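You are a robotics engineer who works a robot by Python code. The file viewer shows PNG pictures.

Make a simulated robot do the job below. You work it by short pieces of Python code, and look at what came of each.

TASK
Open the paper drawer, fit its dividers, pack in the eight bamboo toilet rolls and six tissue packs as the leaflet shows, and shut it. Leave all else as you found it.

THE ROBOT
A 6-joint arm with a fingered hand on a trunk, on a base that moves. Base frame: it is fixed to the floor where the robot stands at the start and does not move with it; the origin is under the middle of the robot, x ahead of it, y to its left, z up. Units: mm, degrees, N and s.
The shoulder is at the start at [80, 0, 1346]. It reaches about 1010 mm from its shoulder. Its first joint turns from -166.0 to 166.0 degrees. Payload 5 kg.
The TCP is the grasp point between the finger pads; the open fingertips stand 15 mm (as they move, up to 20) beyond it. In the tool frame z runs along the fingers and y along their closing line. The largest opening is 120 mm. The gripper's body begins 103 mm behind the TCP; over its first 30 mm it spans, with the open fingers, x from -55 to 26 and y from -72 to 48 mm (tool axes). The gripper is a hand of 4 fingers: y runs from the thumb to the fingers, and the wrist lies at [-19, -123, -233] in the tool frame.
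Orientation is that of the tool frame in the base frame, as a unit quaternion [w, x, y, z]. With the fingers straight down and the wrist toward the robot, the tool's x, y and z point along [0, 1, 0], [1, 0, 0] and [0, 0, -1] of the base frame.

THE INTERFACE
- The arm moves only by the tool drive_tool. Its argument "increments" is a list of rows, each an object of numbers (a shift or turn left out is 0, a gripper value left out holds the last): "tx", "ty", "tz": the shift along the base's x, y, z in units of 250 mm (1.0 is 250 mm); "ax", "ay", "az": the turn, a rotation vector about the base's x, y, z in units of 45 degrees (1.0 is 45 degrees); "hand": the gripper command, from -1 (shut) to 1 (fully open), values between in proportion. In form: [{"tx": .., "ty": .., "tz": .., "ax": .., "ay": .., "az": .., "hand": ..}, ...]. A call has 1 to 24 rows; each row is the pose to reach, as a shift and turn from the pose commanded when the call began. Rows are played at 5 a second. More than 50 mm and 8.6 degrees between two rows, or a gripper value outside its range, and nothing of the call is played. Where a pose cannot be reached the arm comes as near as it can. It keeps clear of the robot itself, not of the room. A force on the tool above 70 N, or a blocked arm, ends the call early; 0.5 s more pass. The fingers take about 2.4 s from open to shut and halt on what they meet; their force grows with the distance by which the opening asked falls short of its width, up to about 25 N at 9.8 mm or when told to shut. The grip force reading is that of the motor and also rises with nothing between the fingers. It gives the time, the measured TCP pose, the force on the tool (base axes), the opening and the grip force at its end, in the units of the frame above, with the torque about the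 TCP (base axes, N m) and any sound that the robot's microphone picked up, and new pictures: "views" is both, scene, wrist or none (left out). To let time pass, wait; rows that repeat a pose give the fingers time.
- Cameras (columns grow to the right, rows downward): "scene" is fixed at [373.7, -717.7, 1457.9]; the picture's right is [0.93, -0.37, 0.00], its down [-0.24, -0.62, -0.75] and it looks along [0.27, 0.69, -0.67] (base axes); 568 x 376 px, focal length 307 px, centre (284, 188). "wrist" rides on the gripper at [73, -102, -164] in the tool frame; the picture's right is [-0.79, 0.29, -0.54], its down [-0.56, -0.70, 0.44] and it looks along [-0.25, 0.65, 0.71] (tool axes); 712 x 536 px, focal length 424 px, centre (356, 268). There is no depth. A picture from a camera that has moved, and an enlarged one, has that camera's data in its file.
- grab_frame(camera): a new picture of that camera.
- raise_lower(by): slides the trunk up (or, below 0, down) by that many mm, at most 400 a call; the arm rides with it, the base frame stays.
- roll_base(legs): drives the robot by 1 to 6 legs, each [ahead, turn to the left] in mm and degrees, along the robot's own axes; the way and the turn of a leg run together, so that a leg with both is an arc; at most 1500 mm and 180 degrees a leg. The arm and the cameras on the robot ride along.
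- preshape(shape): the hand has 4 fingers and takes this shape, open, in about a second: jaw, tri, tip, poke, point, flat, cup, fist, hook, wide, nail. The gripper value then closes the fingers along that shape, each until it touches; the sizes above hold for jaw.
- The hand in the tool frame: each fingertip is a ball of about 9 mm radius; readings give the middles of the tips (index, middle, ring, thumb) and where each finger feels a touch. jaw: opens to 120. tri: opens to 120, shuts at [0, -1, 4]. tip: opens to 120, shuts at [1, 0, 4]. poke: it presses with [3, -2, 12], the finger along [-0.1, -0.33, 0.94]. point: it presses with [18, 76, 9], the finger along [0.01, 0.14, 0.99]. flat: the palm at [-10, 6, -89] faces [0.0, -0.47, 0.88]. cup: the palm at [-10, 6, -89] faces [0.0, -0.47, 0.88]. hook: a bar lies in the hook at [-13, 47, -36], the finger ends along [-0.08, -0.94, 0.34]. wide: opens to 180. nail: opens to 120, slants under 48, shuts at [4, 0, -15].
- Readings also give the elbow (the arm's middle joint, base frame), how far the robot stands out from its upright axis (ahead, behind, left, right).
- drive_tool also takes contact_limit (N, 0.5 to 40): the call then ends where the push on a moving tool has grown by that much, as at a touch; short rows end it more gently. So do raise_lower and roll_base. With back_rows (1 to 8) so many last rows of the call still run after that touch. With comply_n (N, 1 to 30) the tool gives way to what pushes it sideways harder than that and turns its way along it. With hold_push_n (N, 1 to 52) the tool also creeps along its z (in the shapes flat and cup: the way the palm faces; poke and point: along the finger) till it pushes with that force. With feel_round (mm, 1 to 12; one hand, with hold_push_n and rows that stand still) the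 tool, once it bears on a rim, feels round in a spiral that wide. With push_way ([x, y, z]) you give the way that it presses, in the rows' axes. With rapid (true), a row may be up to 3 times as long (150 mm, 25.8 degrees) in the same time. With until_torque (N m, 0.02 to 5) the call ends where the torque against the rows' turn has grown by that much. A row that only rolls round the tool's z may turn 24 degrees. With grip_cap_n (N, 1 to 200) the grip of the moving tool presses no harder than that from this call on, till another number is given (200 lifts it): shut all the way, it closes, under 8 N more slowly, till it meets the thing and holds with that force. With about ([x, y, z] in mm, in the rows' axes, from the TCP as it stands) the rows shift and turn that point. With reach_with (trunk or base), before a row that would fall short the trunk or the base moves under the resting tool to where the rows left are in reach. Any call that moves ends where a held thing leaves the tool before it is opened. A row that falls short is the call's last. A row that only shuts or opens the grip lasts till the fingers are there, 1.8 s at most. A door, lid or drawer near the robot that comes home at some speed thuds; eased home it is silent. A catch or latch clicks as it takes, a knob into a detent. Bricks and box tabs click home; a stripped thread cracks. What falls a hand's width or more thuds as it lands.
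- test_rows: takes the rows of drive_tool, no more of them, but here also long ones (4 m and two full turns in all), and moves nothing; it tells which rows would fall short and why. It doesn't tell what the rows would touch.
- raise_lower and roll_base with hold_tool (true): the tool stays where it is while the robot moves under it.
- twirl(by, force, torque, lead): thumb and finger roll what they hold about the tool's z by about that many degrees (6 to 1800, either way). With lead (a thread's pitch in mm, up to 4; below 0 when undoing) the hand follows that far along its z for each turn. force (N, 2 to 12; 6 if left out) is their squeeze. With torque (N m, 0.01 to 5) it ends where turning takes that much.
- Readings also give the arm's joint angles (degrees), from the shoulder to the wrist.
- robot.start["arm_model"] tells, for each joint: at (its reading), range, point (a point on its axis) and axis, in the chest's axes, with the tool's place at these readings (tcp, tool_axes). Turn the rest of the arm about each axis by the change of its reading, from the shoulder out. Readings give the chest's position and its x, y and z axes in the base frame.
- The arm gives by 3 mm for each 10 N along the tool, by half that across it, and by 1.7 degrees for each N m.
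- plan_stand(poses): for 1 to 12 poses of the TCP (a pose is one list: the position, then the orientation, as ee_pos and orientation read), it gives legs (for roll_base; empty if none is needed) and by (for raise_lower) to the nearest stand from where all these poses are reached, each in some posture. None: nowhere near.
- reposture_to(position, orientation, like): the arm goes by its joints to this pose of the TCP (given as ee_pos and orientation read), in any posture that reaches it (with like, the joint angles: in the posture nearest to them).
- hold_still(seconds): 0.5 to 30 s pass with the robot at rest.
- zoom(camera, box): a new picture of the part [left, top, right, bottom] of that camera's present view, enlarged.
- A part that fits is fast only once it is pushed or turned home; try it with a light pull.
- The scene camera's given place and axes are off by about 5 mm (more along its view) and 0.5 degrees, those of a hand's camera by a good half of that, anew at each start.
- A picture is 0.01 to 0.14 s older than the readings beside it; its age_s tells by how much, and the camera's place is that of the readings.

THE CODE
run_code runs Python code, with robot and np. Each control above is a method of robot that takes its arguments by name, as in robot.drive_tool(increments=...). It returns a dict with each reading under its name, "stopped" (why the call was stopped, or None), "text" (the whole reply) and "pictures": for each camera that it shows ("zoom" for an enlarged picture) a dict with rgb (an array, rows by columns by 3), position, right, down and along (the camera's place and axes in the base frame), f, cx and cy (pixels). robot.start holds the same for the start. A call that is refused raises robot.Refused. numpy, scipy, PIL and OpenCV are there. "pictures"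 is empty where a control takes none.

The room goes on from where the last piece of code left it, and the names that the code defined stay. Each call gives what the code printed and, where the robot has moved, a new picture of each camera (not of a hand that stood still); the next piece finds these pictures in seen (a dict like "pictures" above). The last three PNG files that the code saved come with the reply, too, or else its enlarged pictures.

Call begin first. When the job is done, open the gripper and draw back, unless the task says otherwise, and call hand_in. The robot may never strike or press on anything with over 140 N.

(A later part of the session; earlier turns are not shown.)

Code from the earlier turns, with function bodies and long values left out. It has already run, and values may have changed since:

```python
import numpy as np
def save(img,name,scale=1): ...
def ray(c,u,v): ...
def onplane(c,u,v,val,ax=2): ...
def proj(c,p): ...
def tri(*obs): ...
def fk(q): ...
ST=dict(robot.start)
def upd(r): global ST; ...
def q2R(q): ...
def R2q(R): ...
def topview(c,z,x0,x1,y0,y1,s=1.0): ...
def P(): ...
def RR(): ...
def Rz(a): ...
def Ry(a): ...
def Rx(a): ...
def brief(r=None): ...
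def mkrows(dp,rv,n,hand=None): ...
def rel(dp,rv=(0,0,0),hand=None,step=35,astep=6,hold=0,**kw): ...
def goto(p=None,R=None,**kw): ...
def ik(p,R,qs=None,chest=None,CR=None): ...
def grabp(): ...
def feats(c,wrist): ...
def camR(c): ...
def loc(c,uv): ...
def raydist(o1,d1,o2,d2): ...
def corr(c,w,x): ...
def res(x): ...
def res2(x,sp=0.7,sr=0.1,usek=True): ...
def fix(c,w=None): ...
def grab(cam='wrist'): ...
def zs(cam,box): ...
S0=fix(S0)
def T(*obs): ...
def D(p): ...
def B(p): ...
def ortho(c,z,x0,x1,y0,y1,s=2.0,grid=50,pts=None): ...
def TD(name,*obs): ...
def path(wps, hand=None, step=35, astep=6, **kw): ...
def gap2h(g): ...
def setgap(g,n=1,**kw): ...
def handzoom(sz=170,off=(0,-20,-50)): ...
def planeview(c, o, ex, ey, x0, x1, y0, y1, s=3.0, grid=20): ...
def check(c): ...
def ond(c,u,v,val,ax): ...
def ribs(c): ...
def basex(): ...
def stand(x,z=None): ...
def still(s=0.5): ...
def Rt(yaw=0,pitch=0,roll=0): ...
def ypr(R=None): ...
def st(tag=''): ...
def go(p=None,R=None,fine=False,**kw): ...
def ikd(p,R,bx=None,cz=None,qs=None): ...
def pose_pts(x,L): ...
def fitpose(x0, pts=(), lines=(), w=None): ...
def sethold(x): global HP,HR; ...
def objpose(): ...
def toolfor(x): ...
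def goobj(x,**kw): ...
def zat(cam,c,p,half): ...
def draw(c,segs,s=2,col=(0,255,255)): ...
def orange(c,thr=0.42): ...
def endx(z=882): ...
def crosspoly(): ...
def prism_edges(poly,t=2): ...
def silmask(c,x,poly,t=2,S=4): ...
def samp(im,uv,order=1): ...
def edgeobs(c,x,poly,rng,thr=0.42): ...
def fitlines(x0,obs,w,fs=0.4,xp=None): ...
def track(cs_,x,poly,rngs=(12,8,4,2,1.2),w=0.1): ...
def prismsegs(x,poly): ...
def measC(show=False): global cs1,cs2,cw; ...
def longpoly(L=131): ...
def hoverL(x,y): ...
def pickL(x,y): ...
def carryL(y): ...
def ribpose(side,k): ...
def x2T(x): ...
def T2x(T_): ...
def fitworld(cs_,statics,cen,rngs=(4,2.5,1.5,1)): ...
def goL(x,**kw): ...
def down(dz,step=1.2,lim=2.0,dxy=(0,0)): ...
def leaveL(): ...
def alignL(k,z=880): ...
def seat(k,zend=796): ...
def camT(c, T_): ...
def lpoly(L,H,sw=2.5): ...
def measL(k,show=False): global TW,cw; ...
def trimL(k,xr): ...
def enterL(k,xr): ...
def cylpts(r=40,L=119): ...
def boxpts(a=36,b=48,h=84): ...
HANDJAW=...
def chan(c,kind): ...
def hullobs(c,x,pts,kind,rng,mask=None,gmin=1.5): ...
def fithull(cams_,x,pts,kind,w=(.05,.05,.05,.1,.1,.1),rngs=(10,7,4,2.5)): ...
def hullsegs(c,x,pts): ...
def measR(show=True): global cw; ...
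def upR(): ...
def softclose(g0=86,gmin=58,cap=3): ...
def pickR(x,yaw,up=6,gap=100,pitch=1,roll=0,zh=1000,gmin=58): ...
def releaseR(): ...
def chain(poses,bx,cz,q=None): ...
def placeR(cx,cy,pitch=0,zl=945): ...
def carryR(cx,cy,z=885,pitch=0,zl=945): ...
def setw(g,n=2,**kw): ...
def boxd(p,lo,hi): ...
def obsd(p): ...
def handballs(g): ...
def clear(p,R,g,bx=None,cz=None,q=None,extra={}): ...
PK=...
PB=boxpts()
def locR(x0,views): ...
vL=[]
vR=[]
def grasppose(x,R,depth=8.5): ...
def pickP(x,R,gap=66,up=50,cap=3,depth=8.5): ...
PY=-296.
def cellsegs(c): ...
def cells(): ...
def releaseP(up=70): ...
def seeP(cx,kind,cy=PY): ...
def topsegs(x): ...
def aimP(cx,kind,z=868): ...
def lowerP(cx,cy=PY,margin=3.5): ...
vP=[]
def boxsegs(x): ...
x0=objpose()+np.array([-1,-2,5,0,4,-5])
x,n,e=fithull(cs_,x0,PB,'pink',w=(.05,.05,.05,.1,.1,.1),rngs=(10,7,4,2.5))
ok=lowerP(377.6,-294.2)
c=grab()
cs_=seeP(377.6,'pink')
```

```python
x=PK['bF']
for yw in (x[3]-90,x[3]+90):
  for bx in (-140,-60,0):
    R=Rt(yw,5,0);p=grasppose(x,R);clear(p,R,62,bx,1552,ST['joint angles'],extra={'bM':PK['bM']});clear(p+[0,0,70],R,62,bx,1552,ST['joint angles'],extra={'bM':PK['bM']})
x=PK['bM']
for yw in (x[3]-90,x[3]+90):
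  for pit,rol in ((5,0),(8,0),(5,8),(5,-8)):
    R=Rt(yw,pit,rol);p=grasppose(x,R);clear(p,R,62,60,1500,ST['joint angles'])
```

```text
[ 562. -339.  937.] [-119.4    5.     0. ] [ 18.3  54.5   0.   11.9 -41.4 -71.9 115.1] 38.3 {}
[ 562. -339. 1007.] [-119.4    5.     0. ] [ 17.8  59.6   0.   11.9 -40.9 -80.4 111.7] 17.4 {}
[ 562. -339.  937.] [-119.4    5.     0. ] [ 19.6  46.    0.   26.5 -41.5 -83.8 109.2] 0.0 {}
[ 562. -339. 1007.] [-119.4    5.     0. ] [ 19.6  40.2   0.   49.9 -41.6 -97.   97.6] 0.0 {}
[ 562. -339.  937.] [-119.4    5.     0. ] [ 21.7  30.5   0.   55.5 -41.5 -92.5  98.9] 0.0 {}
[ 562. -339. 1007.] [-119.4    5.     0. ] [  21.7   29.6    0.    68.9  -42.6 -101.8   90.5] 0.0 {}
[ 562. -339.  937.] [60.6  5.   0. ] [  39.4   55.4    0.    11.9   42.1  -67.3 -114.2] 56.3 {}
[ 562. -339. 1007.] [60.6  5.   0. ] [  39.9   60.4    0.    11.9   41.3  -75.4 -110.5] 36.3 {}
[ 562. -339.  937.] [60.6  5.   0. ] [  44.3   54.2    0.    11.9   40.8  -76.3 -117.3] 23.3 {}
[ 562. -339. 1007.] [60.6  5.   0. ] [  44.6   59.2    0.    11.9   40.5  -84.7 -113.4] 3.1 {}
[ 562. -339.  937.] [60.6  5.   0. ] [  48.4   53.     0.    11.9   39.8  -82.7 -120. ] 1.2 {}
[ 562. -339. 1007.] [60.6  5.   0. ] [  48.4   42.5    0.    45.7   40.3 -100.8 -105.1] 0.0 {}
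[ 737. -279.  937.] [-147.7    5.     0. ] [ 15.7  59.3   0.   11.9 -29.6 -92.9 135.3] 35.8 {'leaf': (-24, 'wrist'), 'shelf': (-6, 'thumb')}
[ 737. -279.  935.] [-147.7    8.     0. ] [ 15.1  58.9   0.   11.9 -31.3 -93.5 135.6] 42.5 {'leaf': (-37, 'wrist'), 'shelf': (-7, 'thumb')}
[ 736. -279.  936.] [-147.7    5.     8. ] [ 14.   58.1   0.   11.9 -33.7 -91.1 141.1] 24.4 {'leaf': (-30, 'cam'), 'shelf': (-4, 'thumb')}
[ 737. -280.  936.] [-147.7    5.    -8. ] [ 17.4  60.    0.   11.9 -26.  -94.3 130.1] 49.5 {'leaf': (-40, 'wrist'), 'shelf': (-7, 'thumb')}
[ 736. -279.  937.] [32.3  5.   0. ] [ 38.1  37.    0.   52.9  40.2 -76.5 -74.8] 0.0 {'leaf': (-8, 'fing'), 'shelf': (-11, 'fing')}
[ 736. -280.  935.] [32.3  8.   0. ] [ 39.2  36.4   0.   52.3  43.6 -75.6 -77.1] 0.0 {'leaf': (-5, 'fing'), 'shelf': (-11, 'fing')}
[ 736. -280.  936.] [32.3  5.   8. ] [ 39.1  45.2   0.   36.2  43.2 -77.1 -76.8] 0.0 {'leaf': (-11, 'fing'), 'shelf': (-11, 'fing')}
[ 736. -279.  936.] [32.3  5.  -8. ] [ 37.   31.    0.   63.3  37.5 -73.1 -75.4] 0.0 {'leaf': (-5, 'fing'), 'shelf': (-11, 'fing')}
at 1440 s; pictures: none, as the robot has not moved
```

```python
go((400,-300,1010),Rt(-95,5,0),step=20)
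stand(-40)
x=PK['bF'];R=Rt(x[3]-90,5,0)
go((540,-335,1010),R,step=20);still()
c=grab();xx,n,e=fithull(vR+[(c,HANDJAW),(camT(zat('scene',S0,x[:3],26),np.eye(4)),None)],x,PB,'blue',w=(.05,.05,.3,.05,50,50));print(x,xx,n,e);x=xx;R=Rt(x[3]-90,5,0)
pickP(x,R,gap=64,depth=8)
save(zat('scene',S0,(x[0],x[1],930),26)['rgb'],'c.png',1.2)
go(D(P())+[0,0,25],None,step=8);go((470,-320,975),None,step=15)
upd(robot.roll_base(legs=[[float(-180-basex()),0]],hold_tool=True));st()
goobj([340,-300,925,0,0,0],step=15,astep=5)
xh=aimP(314,'blue')
```

```text
[ 562.  -339.1  902.6  -29.4    0.     0. ] [ 563.1 -338.7  901.6  -31.7    0.     0. ] 192 0.52
down P [ 563.7 -337.9  938.5] ypr [-122.     5.1    0.1] F [0.  0.2 0.1] T [-0.01, 0.0, 0.0] gap 63.6 grip 0.1
closed at cmd 44 P [ 563.7 -337.9  938.7] ypr [-122.     5.1    0.1] F [-0.2  0.1  0.5] T [0.02, -0.0, 0.0] gap 49.5 grip 2.5
    [33.8, 34.1, -7.2, -34.3]
lifted P [ 563.5 -337.5  947.1] ypr [-122.     5.1   -0. ] F [ 0.1 -0.  -0.2] T [-0.03, -0.03, 0.01] gap 50.2 grip 3.0
 P [ 465.9 -321.1  976.8] ypr [-122.4    5.1    0.4] F [-0.9  0.1  0.1] T [-0.02, -0.02, -0.02] gap 49.2 grip 3.7
 P [ 314.1 -295.4  906.5] ypr [-90.2   5.1  -0.3] F [-0.3 -0.1 -0. ] T [0.02, 0.03, 0.03] gap 48.0 grip 3.2
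[ 313.7 -296.5  869.3    0.     0.4    0. ] [ 310.1 -295.7  870.1    5.    -0.6    1.7] 51 0.62
at 1474 s; pictures: scene, wrist, c.png, a.png, b.png
```

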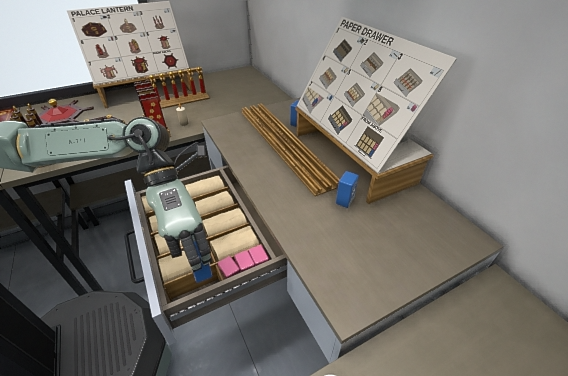

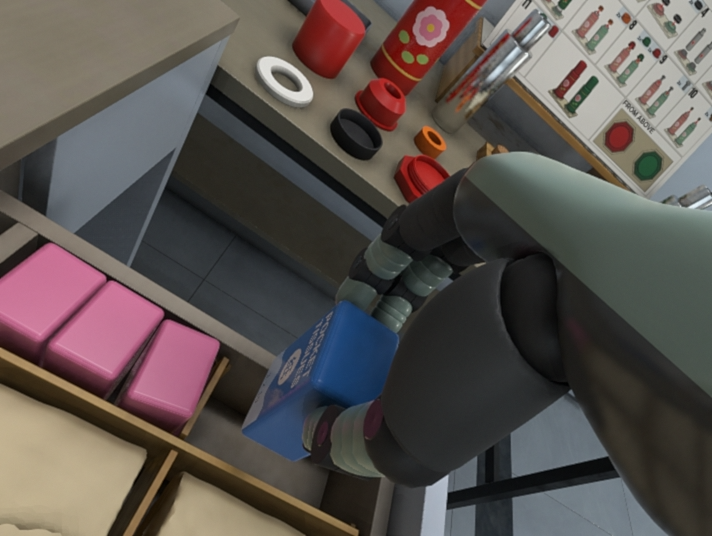

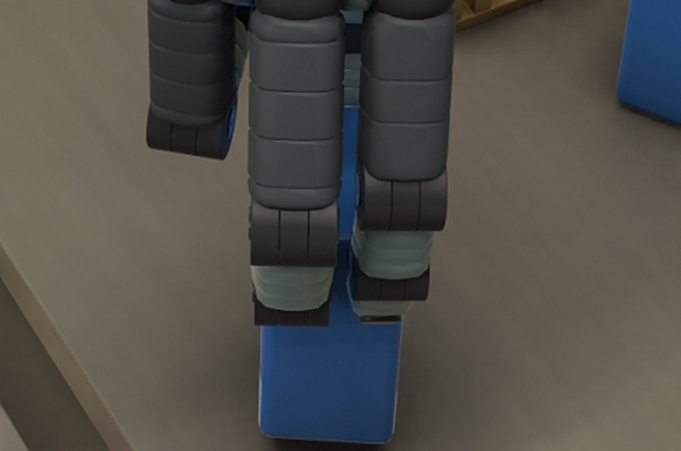

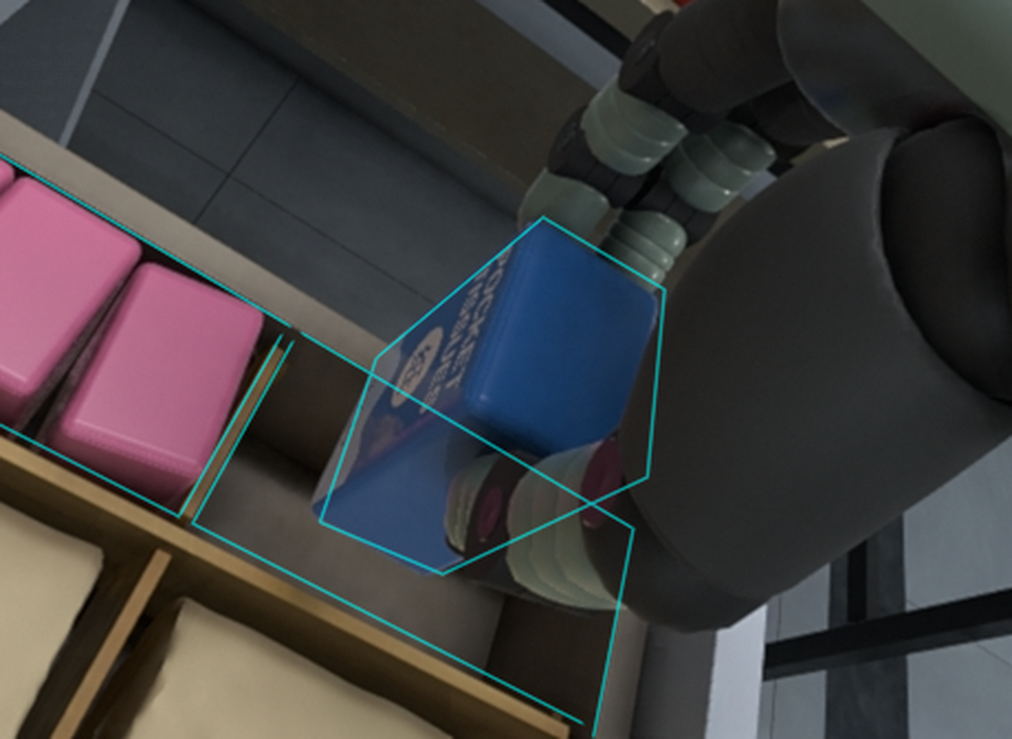

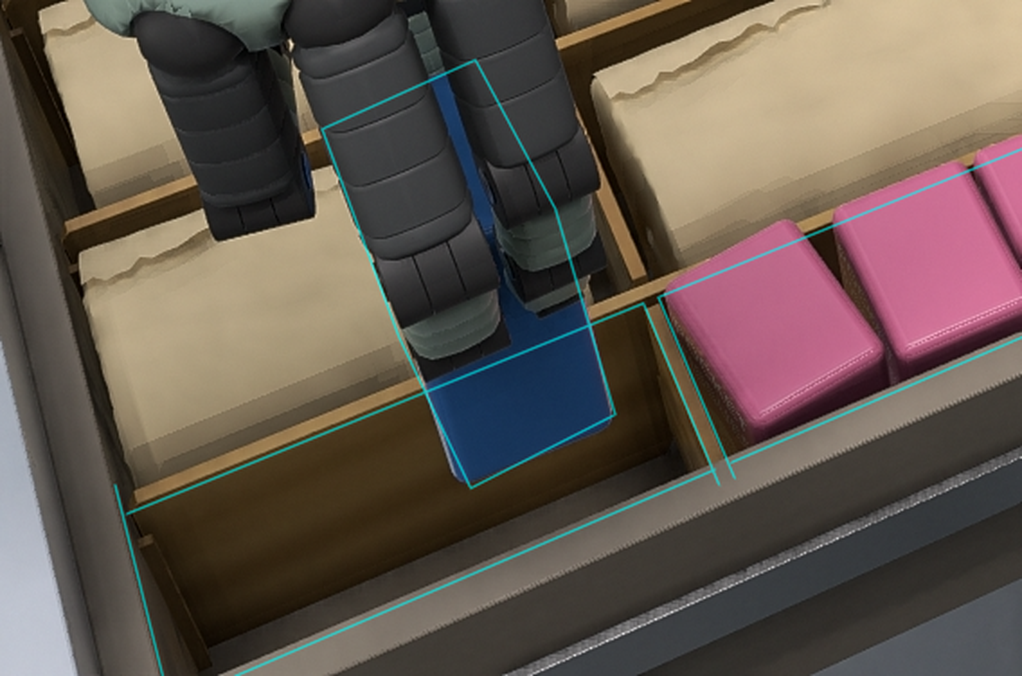

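```python
x0=objpose();sethold(x0+np.array([-1.2,0.2,0.3,0.8,-2.2,0.3]))
ok=lowerP(312,-295.3);print(ok)
if ok:
    p,R=toolfor(np.r_[325.5,-294.6,objpose()[2],0,0,0]);r=go(p,R,step=1.5,contact_limit=1.2);still();st();print(objpose())
save(zat('scene',S0,(320,PY,800),30)['rgb'],'b.png',1.5)
```

```text
P [ 314.5 -292.3  819.5] ypr [-91.1   5.7  -1.9] F [ 0.1  0.  -0.2] T [0.02, 0.01, 0.0] gap 49.3 grip 3.0
target [ 314.7 -294.3  817.8] pack [ 311.9 -293.4  782.7   -0.2   -0.2   -0.2] bottom over floor 14.7
True
 P [ 328.4 -296.6  821.4] ypr [-90.5   5.5  -2.5] F [ 0.2 -0.2 -0.1] T [0.01, 0.02, -0.01] gap 50.5 grip 3.2
[ 325.5 -297.6  784.6    0.4    0.4   -0. ]
at 1489 s; pictures: scene, wrist, b.png
```

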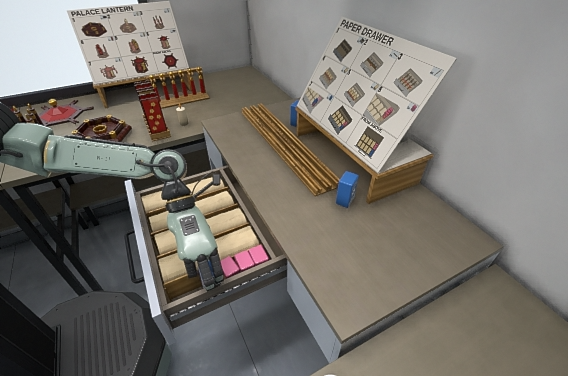

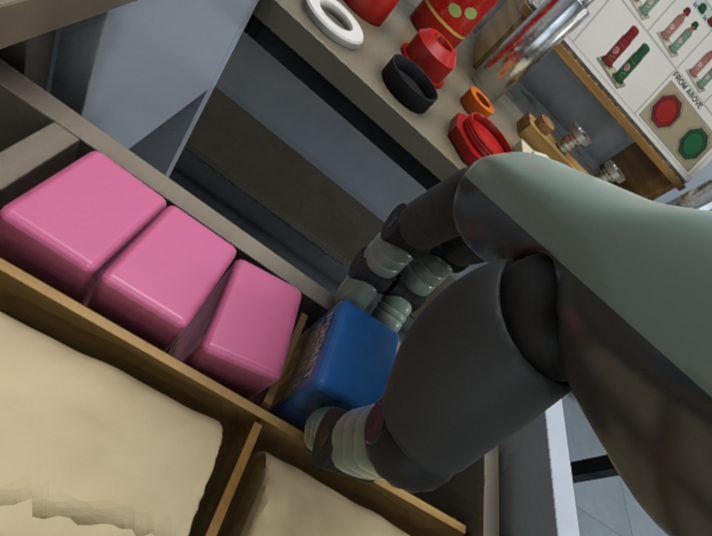

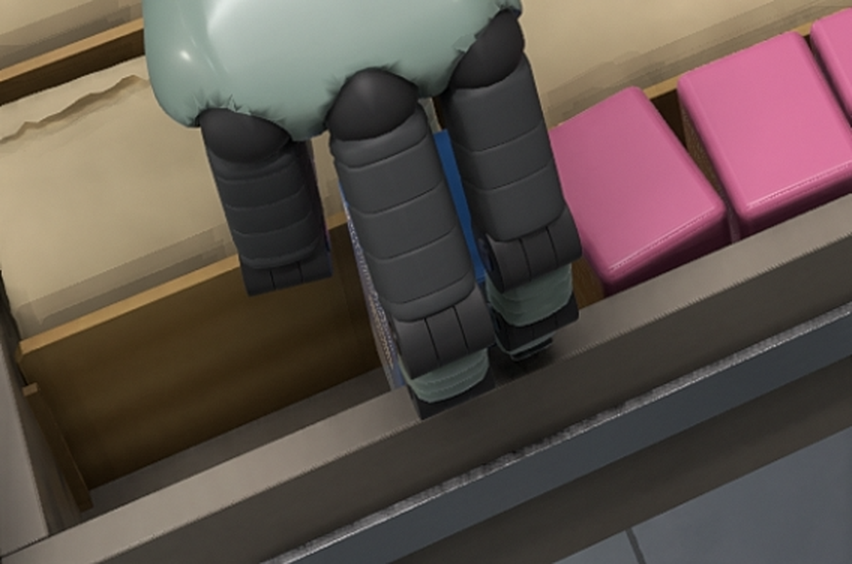

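```python
p,R=toolfor(np.r_[325.8,-295,781.5,0,0,0]);r=go(p,R,step=1.5,contact_limit=1.3);still();st();print(objpose())
releaseP(90);cs_=seeP(325.5,'blue')
```

```text
P [ 328.4 -293.1  817.9] ypr [-90.9   5.4  -2.4] F [-0.5 -0.2  0.5] T [-0.03, 0.02, -0.02] gap 49.7 grip 3.1
[ 325.5 -294.   781.1   -0.1    0.3    0.1]
open P [ 328.3 -292.8  817.6] ypr [-90.9   5.4  -2.4] F [ 0.   0.  -0.2] T [-0.03, 0.03, -0.01] gap 60.3 grip 0.0
 P [ 327.9 -292.   907.3] ypr [-90.9   5.4  -2.4] F [ 0.3 -0.4  0.3] T [-0.03, -0.01, -0.02] gap 60.6 grip 0.1
at 1499 s; pictures: scene, wrist, a.png, b.png
```

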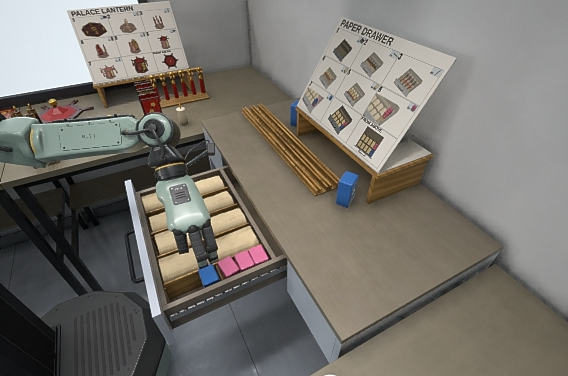

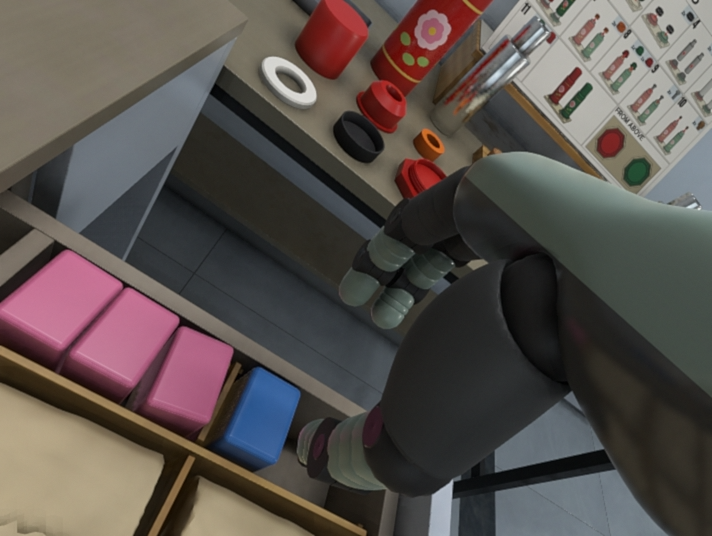

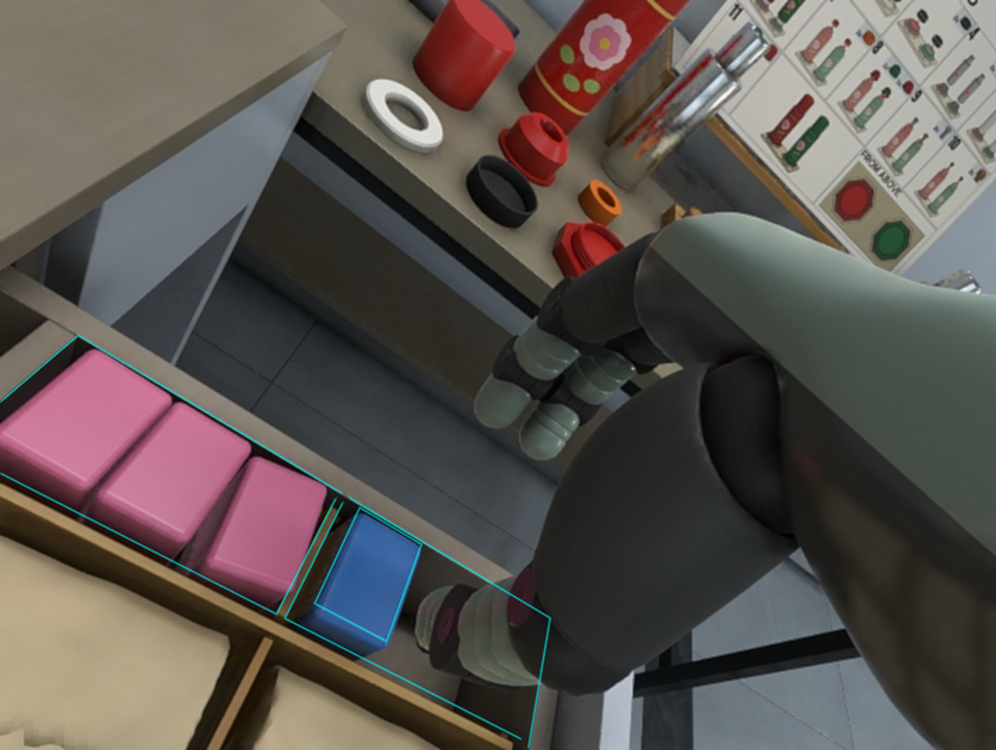

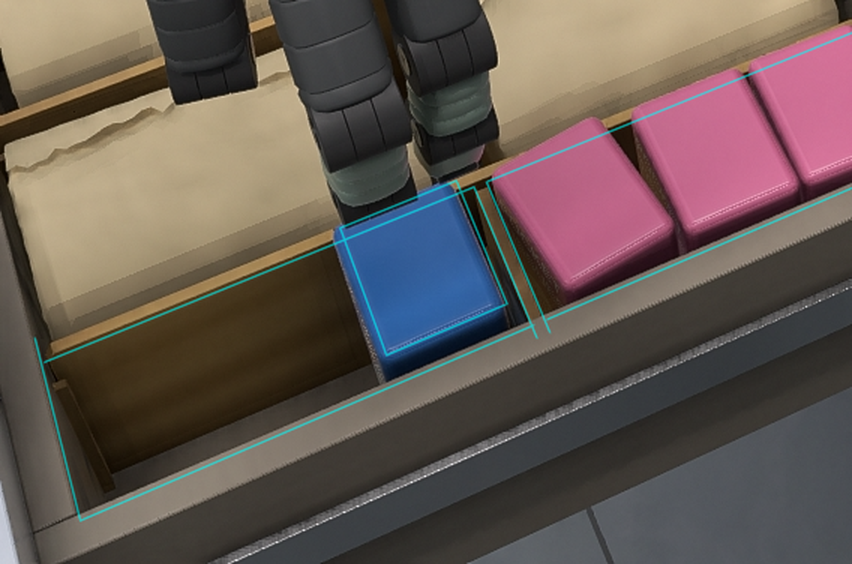

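```python
go((380,-200,1040),Rt(-50,0,0),step=25,astep=7);go((390,220,1050),Rt(25,0,-8),step=30,astep=7)
stand(125)
upd(robot.raise_lower(by=float(1470-ST['chest position'][2]),hold_tool=True));st();print(basex(),ST['joint angles'])
x=PK['bL'];R=Rt(x[3]+90,4,-13);p=grasppose(x,R,8)
q=ST['joint angles']
for pp in (p+[-20,40,90],p+[0,0,50],p): q=clear(pp,R,64,basex(),None,q)
go(p+[-20,40,90],R,step=20);still();c=grab()
xx,n,e=fithull([(c,HANDJAW)]+vP+vL,x,PB,'blue',w=(.05,.05,.3,.05,50,50));print(x,xx,n,e)
save(draw(c,hullsegs(c,xx,PB),1),'a.png')
```

```text
P [ 692.2  216.3 1049.2] ypr [24.4 -0.1 -7.9] F [-0.2  0.4  0.1] T [-0.04, 0.0, -0.01] gap 60.6 grip 0.0
119.82681092090593 [-25.1, 13.9, 0.0, 117.8, -6.7, -94.6, -4.6]
[ 810.  202. 1026.] [ 33.7   4.  -13. ] [-17.5  22.    0.   98.6   0.6 -77.9 -20. ] 0.0 {}
[830. 162. 986.] [ 33.7   4.  -13. ] [-12.5  21.2   0.   92.8   4.2 -71.4 -24.9] 0.0 {'leaf': (30, 'thumb'), 'shelf': (30, 'thumb')}
[830. 162. 936.] [ 33.7   4.  -13. ] [-12.5  19.5   0.   86.7   4.4 -63.6 -25.5] 0.0 {'leaf': (22, 'palm'), 'shelf': (27, 'thumb')}
[830.9 161.1 902.4 -56.3   0.   -0. ] [830.7 160.8 902.4 -56.8   0.   -0. ] 199 0.58
at 1511 s; pictures: scene, wrist, a.png
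```

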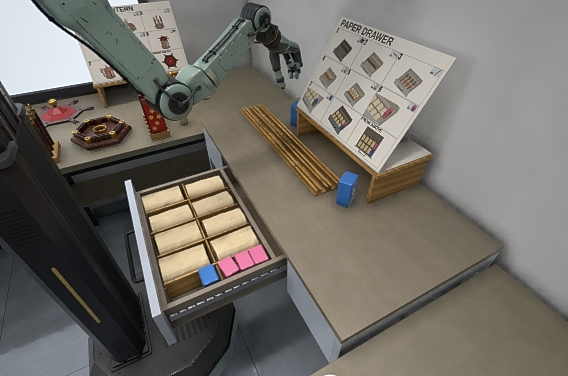

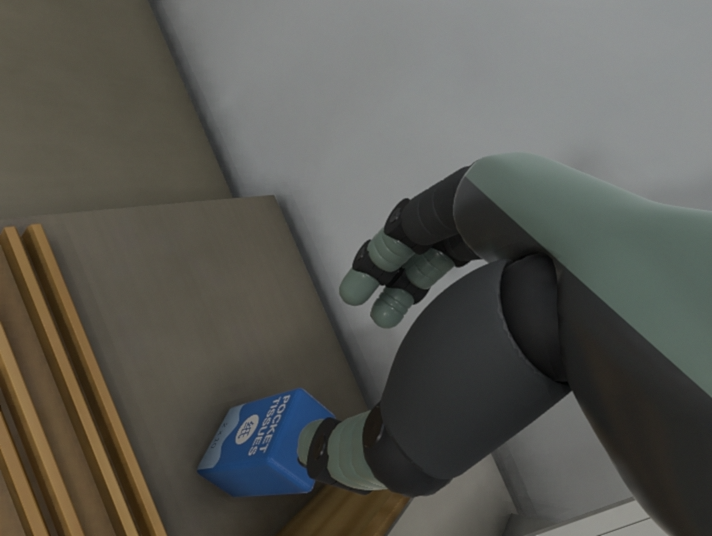

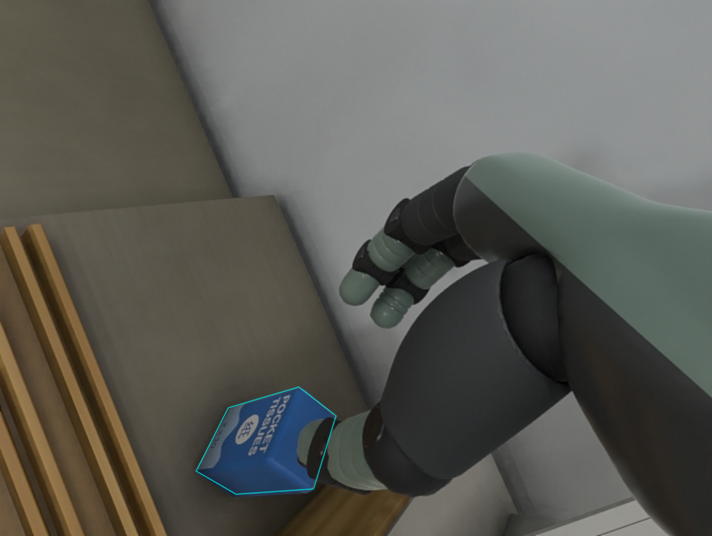

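```python
x=xx.copy();R=Rt(x[3]+90,4,-13);x[3]+=180
pickP(x,R,gap=64,up=48,depth=7.5)
c=grab();save(draw(c,hullsegs(c,objpose(),PB),1),'c.png')
go(D(P())+[0,12,25],None,step=6);go((815,215,1000),None,step=12)
stand(-210)
upd(robot.raise_lower(by=float(1552-ST['chest position'][2]),hold_tool=True));st();print(basex(),ST['joint angles'])
q=ST['joint angles']
W=[[390,30,975,85,0,0],[320,-180,950,35,0,0],[262,-296,905,0,0,0]]
for w_ in W:
    p,R=toolfor(np.array(w_,float));q,e,el,_=ikd(p,R,qs=q);print(p,ypr(R),q,e)
```

```text
down P [830.8 159.9 936.2] ypr [ 33.2   4.4 -13.1] F [-0.  -0.   0.2] T [-0.01, 0.01, 0.02] gap 63.3 grip 0.0
closed at cmd 40 P [831.  159.9 936.2] ypr [ 33.2   4.4 -13.1] F [-0.1  0.2 -0. ] T [0.0, 0.02, 0.02] gap 48.2 grip 3.1
    [33.3, 33.2, -7.6, -34.5]
lifted P [829.4 161.2 943.8] ypr [ 33.2   4.4 -13.1] F [ 0.  -0.  -0.2] T [0.03, -0.03, -0.02] gap 48.0 grip 2.7
 P [483.1 212.5 999. ] ypr [ 32.9   4.4 -13.2] F [-0.3  0.1  0.5] T [0.03, 0.01, -0.03] gap 47.5 grip 2.8
-213.74771704596225 [-18.9, 18.8, 0.0, 85.1, -0.8, -60.8, -18.2]
[ 389.7   29.2 1009.7] [ -5.    4.4 -13.1] [-11.    3.1   0.  107.8 -21.7 -73.3  11.1] 0.0
[ 319.1 -180.3  984.7] [-55.    4.4 -13.1] [  6.6   3.6   0.  102.9 -37.9 -85.1  40.3] 0.0
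[ 261.1 -295.7  939.7] [-90.    4.4 -13.1] [ 20.   10.6   0.   86.5 -43.  -91.9  62.4] 0.0
at 1537 s; pictures: scene, wrist, c.png
```

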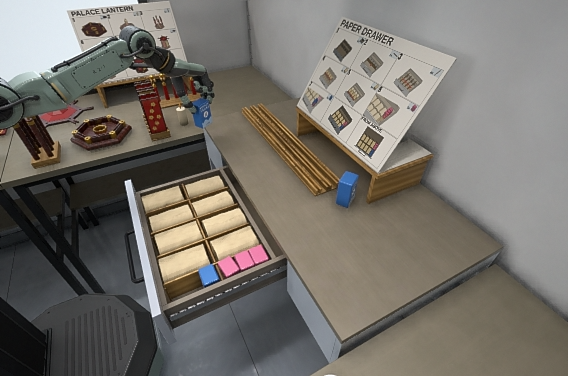

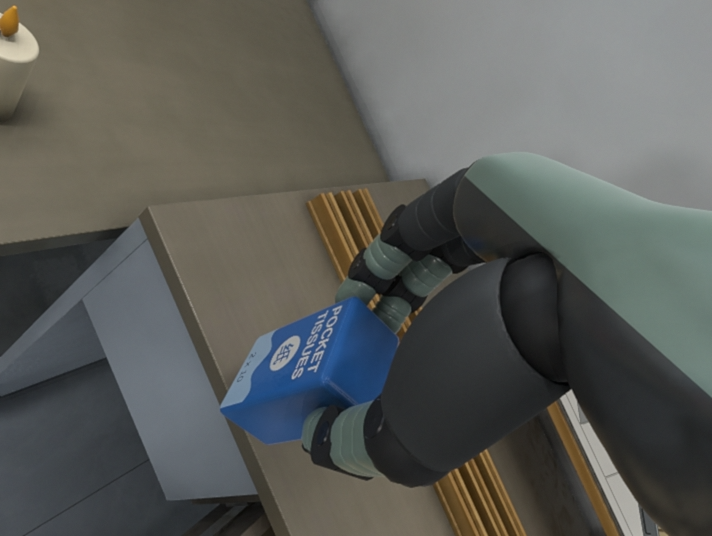

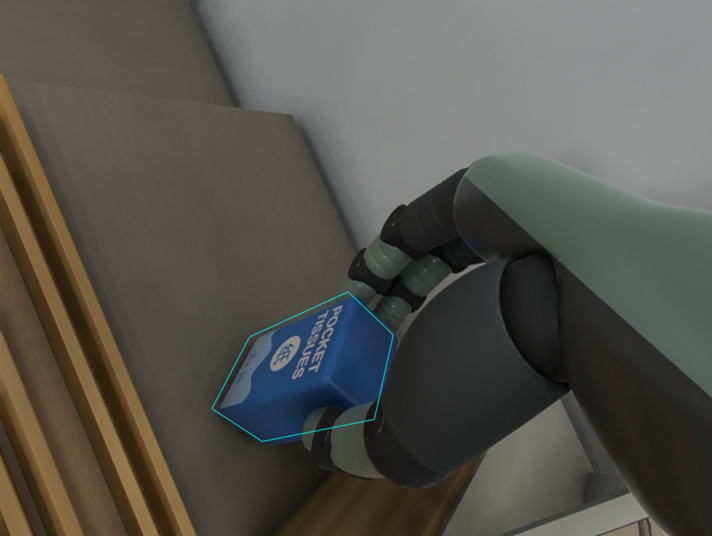

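```python
for w_ in W: goobj(w_,step=18,astep=5)
xh=aimP(258,'blue')
c=grab();save(draw(c,boxsegs(xh),3)[750:1500,550:1400],'c.png')
```

```text
P [ 256.7 -294.4  903.6] ypr [-89.8   4.4 -12.9] F [ 0.2  0.1 -0.6] T [-0.03, 0.01, -0.04] gap 47.3 grip 2.7
[ 257.6 -294.7  868.9    0.2   -0.2    0. ] [ 254.9 -296.   870.8   -1.4   -0.3    0.1] 56 0.22
at 1548 s; pictures: scene, wrist, a.png, b.png, c.png
```

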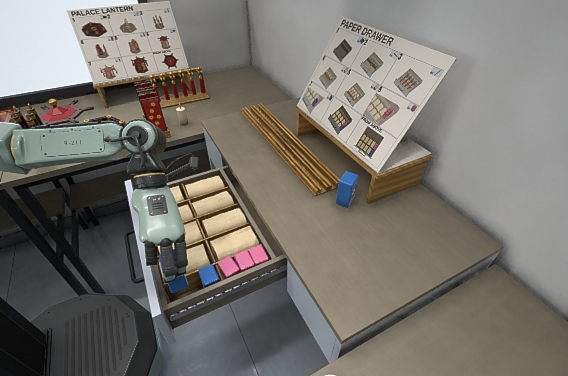

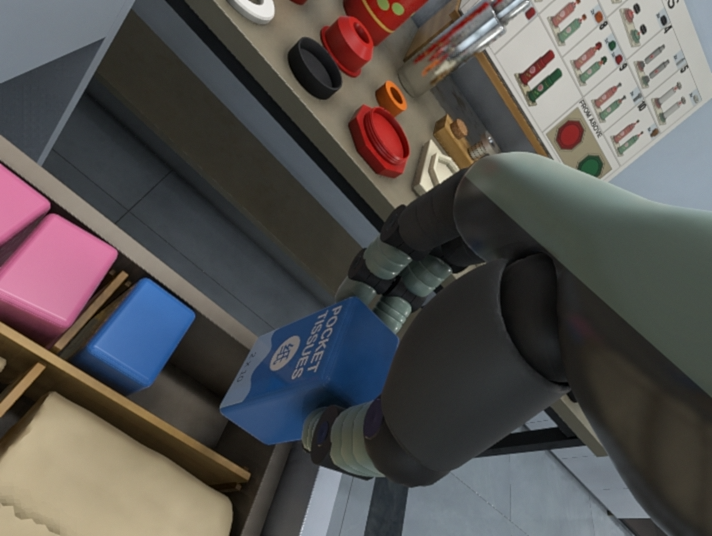

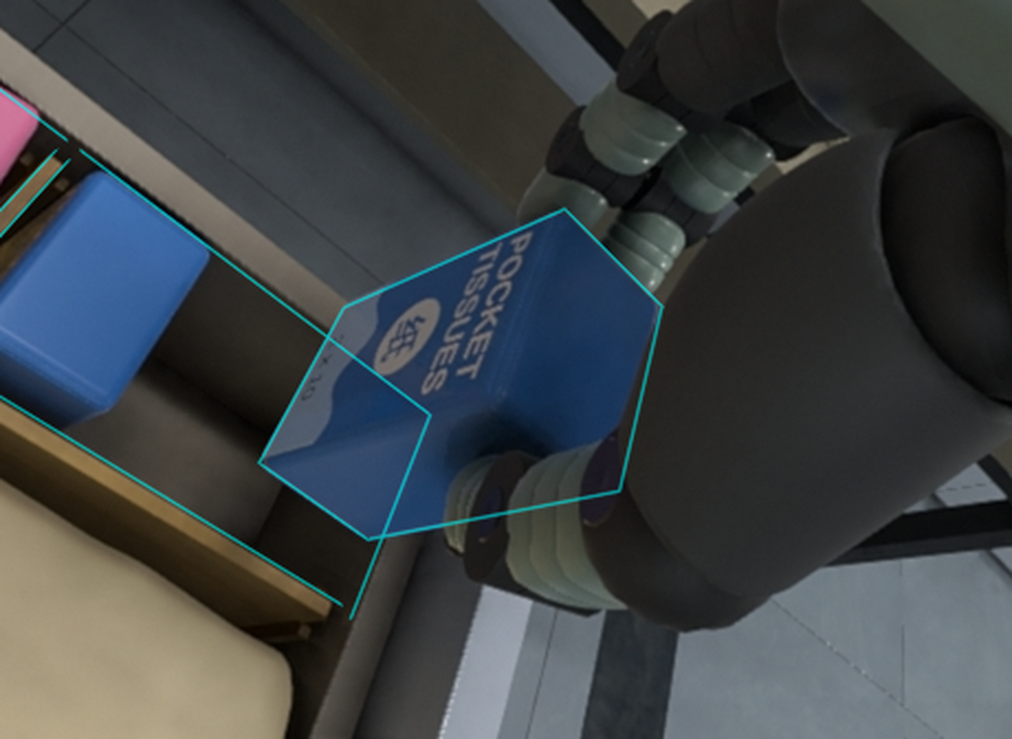

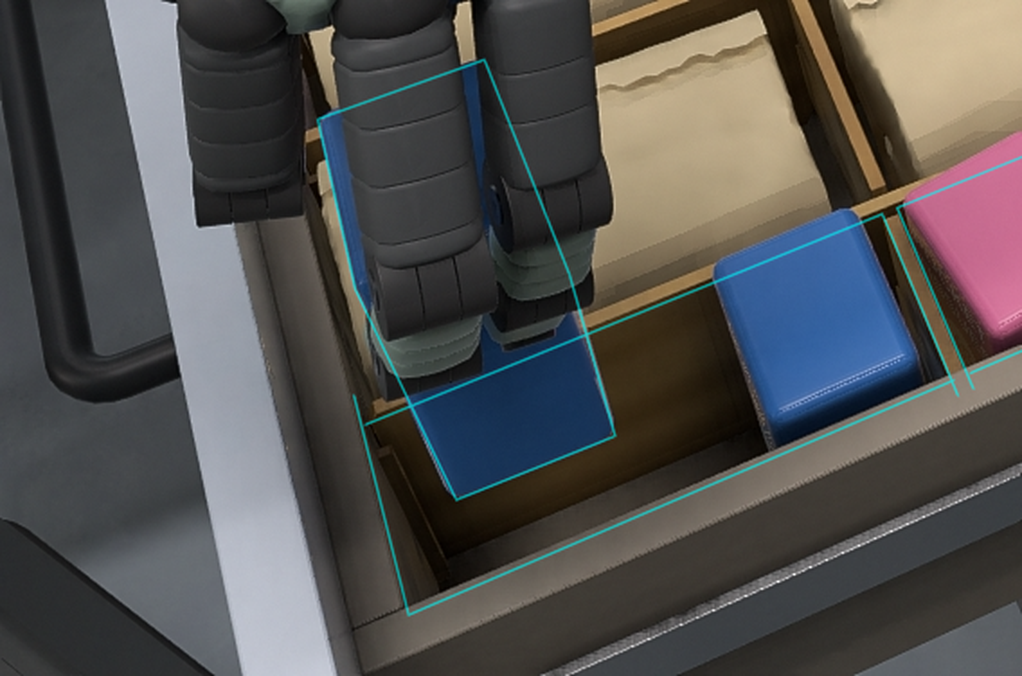

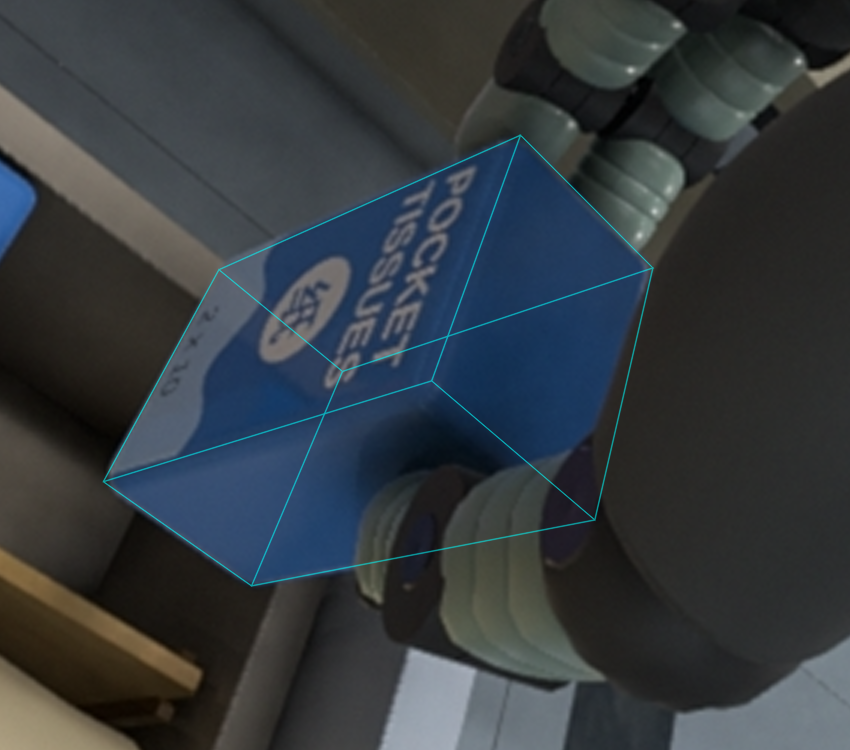

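```python
sethold(xh)
ok=lowerP(256,-296.5);print(ok)
if ok:
    p,R=toolfor(np.r_[241.8,-297.2,objpose()[2],0,0,0]);r=go(p,R,step=1.5,contact_limit=1.2);still();st();print(objpose())
save(zat('scene',S0,(260,PY,800),30)['rgb'],'b.png',1.5)
```

```text
P [ 258.6 -296.1  819.9] ypr [-88.3   4.5 -13.3] F [-0.   0.  -0.2] T [-0.0, -0.01, 0.0] gap 47.3 grip 3.2
target [ 257.9 -294.8  820.4] pack [ 256.7 -297.8  787.1    0.1    0.1   -0.1] bottom over floor 19.1
True
 P [ 244.6 -294.6  820.8] ypr [-88.3   4.5 -13.3] F [ 0.1 -0.  -0.1] T [-0.02, -0.01, -0.01] gap 47.3 grip 2.6
[ 242.7 -296.3  788.     0.1    0.1   -0.1]
at 1562 s; pictures: scene, wrist, b.png
```

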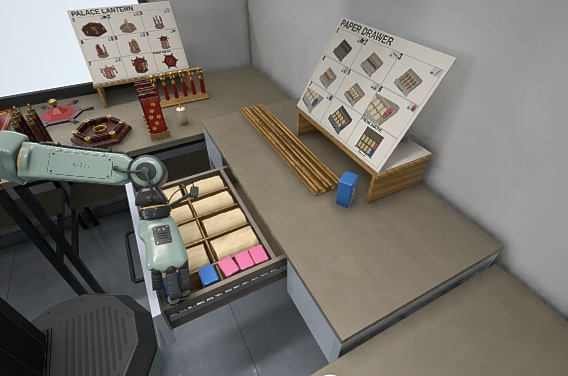

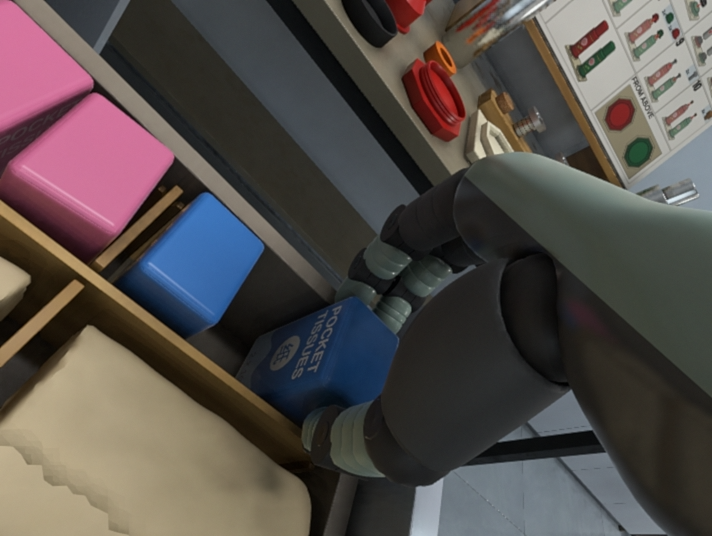

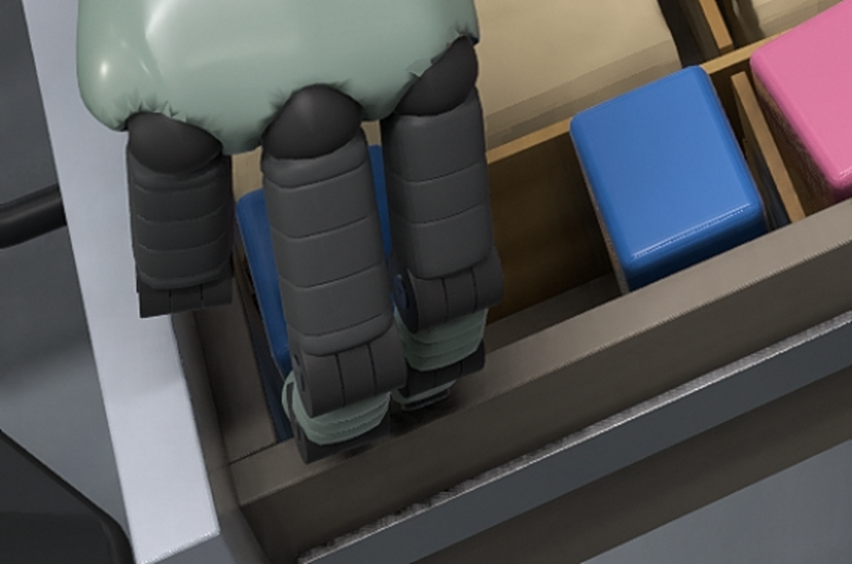

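```python
p,R=toolfor(np.r_[240.8,-297.2,786.5,0,0,0]);r=go(p,R,step=1.5,contact_limit=1.2);still();st();print(objpose())
releaseP(90);still()
cs_=[(grab(),HANDJAW),(camT(zat('scene',S0,(283,PY,800),30),np.eye(4)),None)]
S=topsegs(np.array([241,-297,768,0,0,0.]))+topsegs(np.array([324.5,-295,768,0,0,0.]))+cells()
save(draw(cs_[0][0],S,1.4),'a.png');save(draw(cs_[1][0],S,1.7),'b.png')
x=PK['bM']
for yw,pit,rol in [(x[3],5,0),(x[3],8,0),(x[3],5,8),(x[3],10,8),(x[3]+90,20,-5),(x[3]+90,25,-10)]:
    R=Rt(yw,pit,rol);p=grasppose(x,R);clear(p,R,50 if yw==x[3] else 60,60,1500,ST['joint angles'])
```

```text
!! P [ 241.9 -294.8  821.2] ypr [-88.2   4.5 -13.2] F [-0.2  1.1  1. ] T [-0.04, -0.01, -0.03] gap 47.3 grip 2.4 | stopped in row 2: the force on the tool changed by as much as was asked; the commanded pose now lies on the row's line, as far along as the tool got
 P [ 242.  -294.8  821.2] ypr [-88.4   4.7 -13.3] F [-0.2  0.1  0.6] T [-0.02, -0.01, -0.01] gap 47.3 grip 3.0
[ 240.1 -296.6  788.4   -0.     0.1   -0.2]
open P [ 241.5 -296.3  822.1] ypr [-88.4   4.7 -13.3] F [-0.1 -0.1 -0.1] T [-0.0, -0.03, -0.01] gap 58.2 grip 0.0
 P [ 243.2 -294.   910. ] ypr [-88.4   4.7 -13.3] F [ 0.3 -0.2 -0.2] T [-0.01, -0.02, 0.02] gap 58.3 grip 0.0
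[ 736. -279.  937.] [-57.7   5.    0. ] [ 18.4  22.1   0.   78.  -27.2 -67.6  42.3] 0.0 {'leaf': (7, 'fing'), 'shelf': (1, 'fing')}
[ 736. -279.  935.] [-57.7   8.    0. ] [ 17.6  20.6   0.   78.6 -30.1 -65.1  44.4] 0.0 {'leaf': (9, 'fing'), 'shelf': (2, 'fing')}
[ 735. -279.  936.] [-57.7   5.    8. ] [ 21.3  19.    0.   81.5 -20.2 -62.6  41.8] 0.0 {'leaf': (12, 'fing'), 'shelf': (3, 'fing')}
[ 735. -279.  933.] [-57.7  10.    8. ] [ 20.   16.7   0.   82.3 -25.  -57.8  45.1] 0.0 {'leaf': (15, 'fing'), 'shelf': (4, 'fing')}
[ 735. -280.  927.] [32.3 20.  -5. ] [ 41.7  30.3   0.   55.7  56.6 -70.5 -87.6] 0.0 {'leaf': (8, 'fing'), 'shelf': (-7, 'fing')}
[ 734. -280.  924.] [ 32.3  25.  -10. ] [ 42.6  26.5   0.   58.2  62.5 -66.3 -93.7] 0.0 {'leaf': (10, 'fing'), 'shelf': (-4, 'fing')}
at 1572 s; pictures: scene, wrist, a.png, b.png
```

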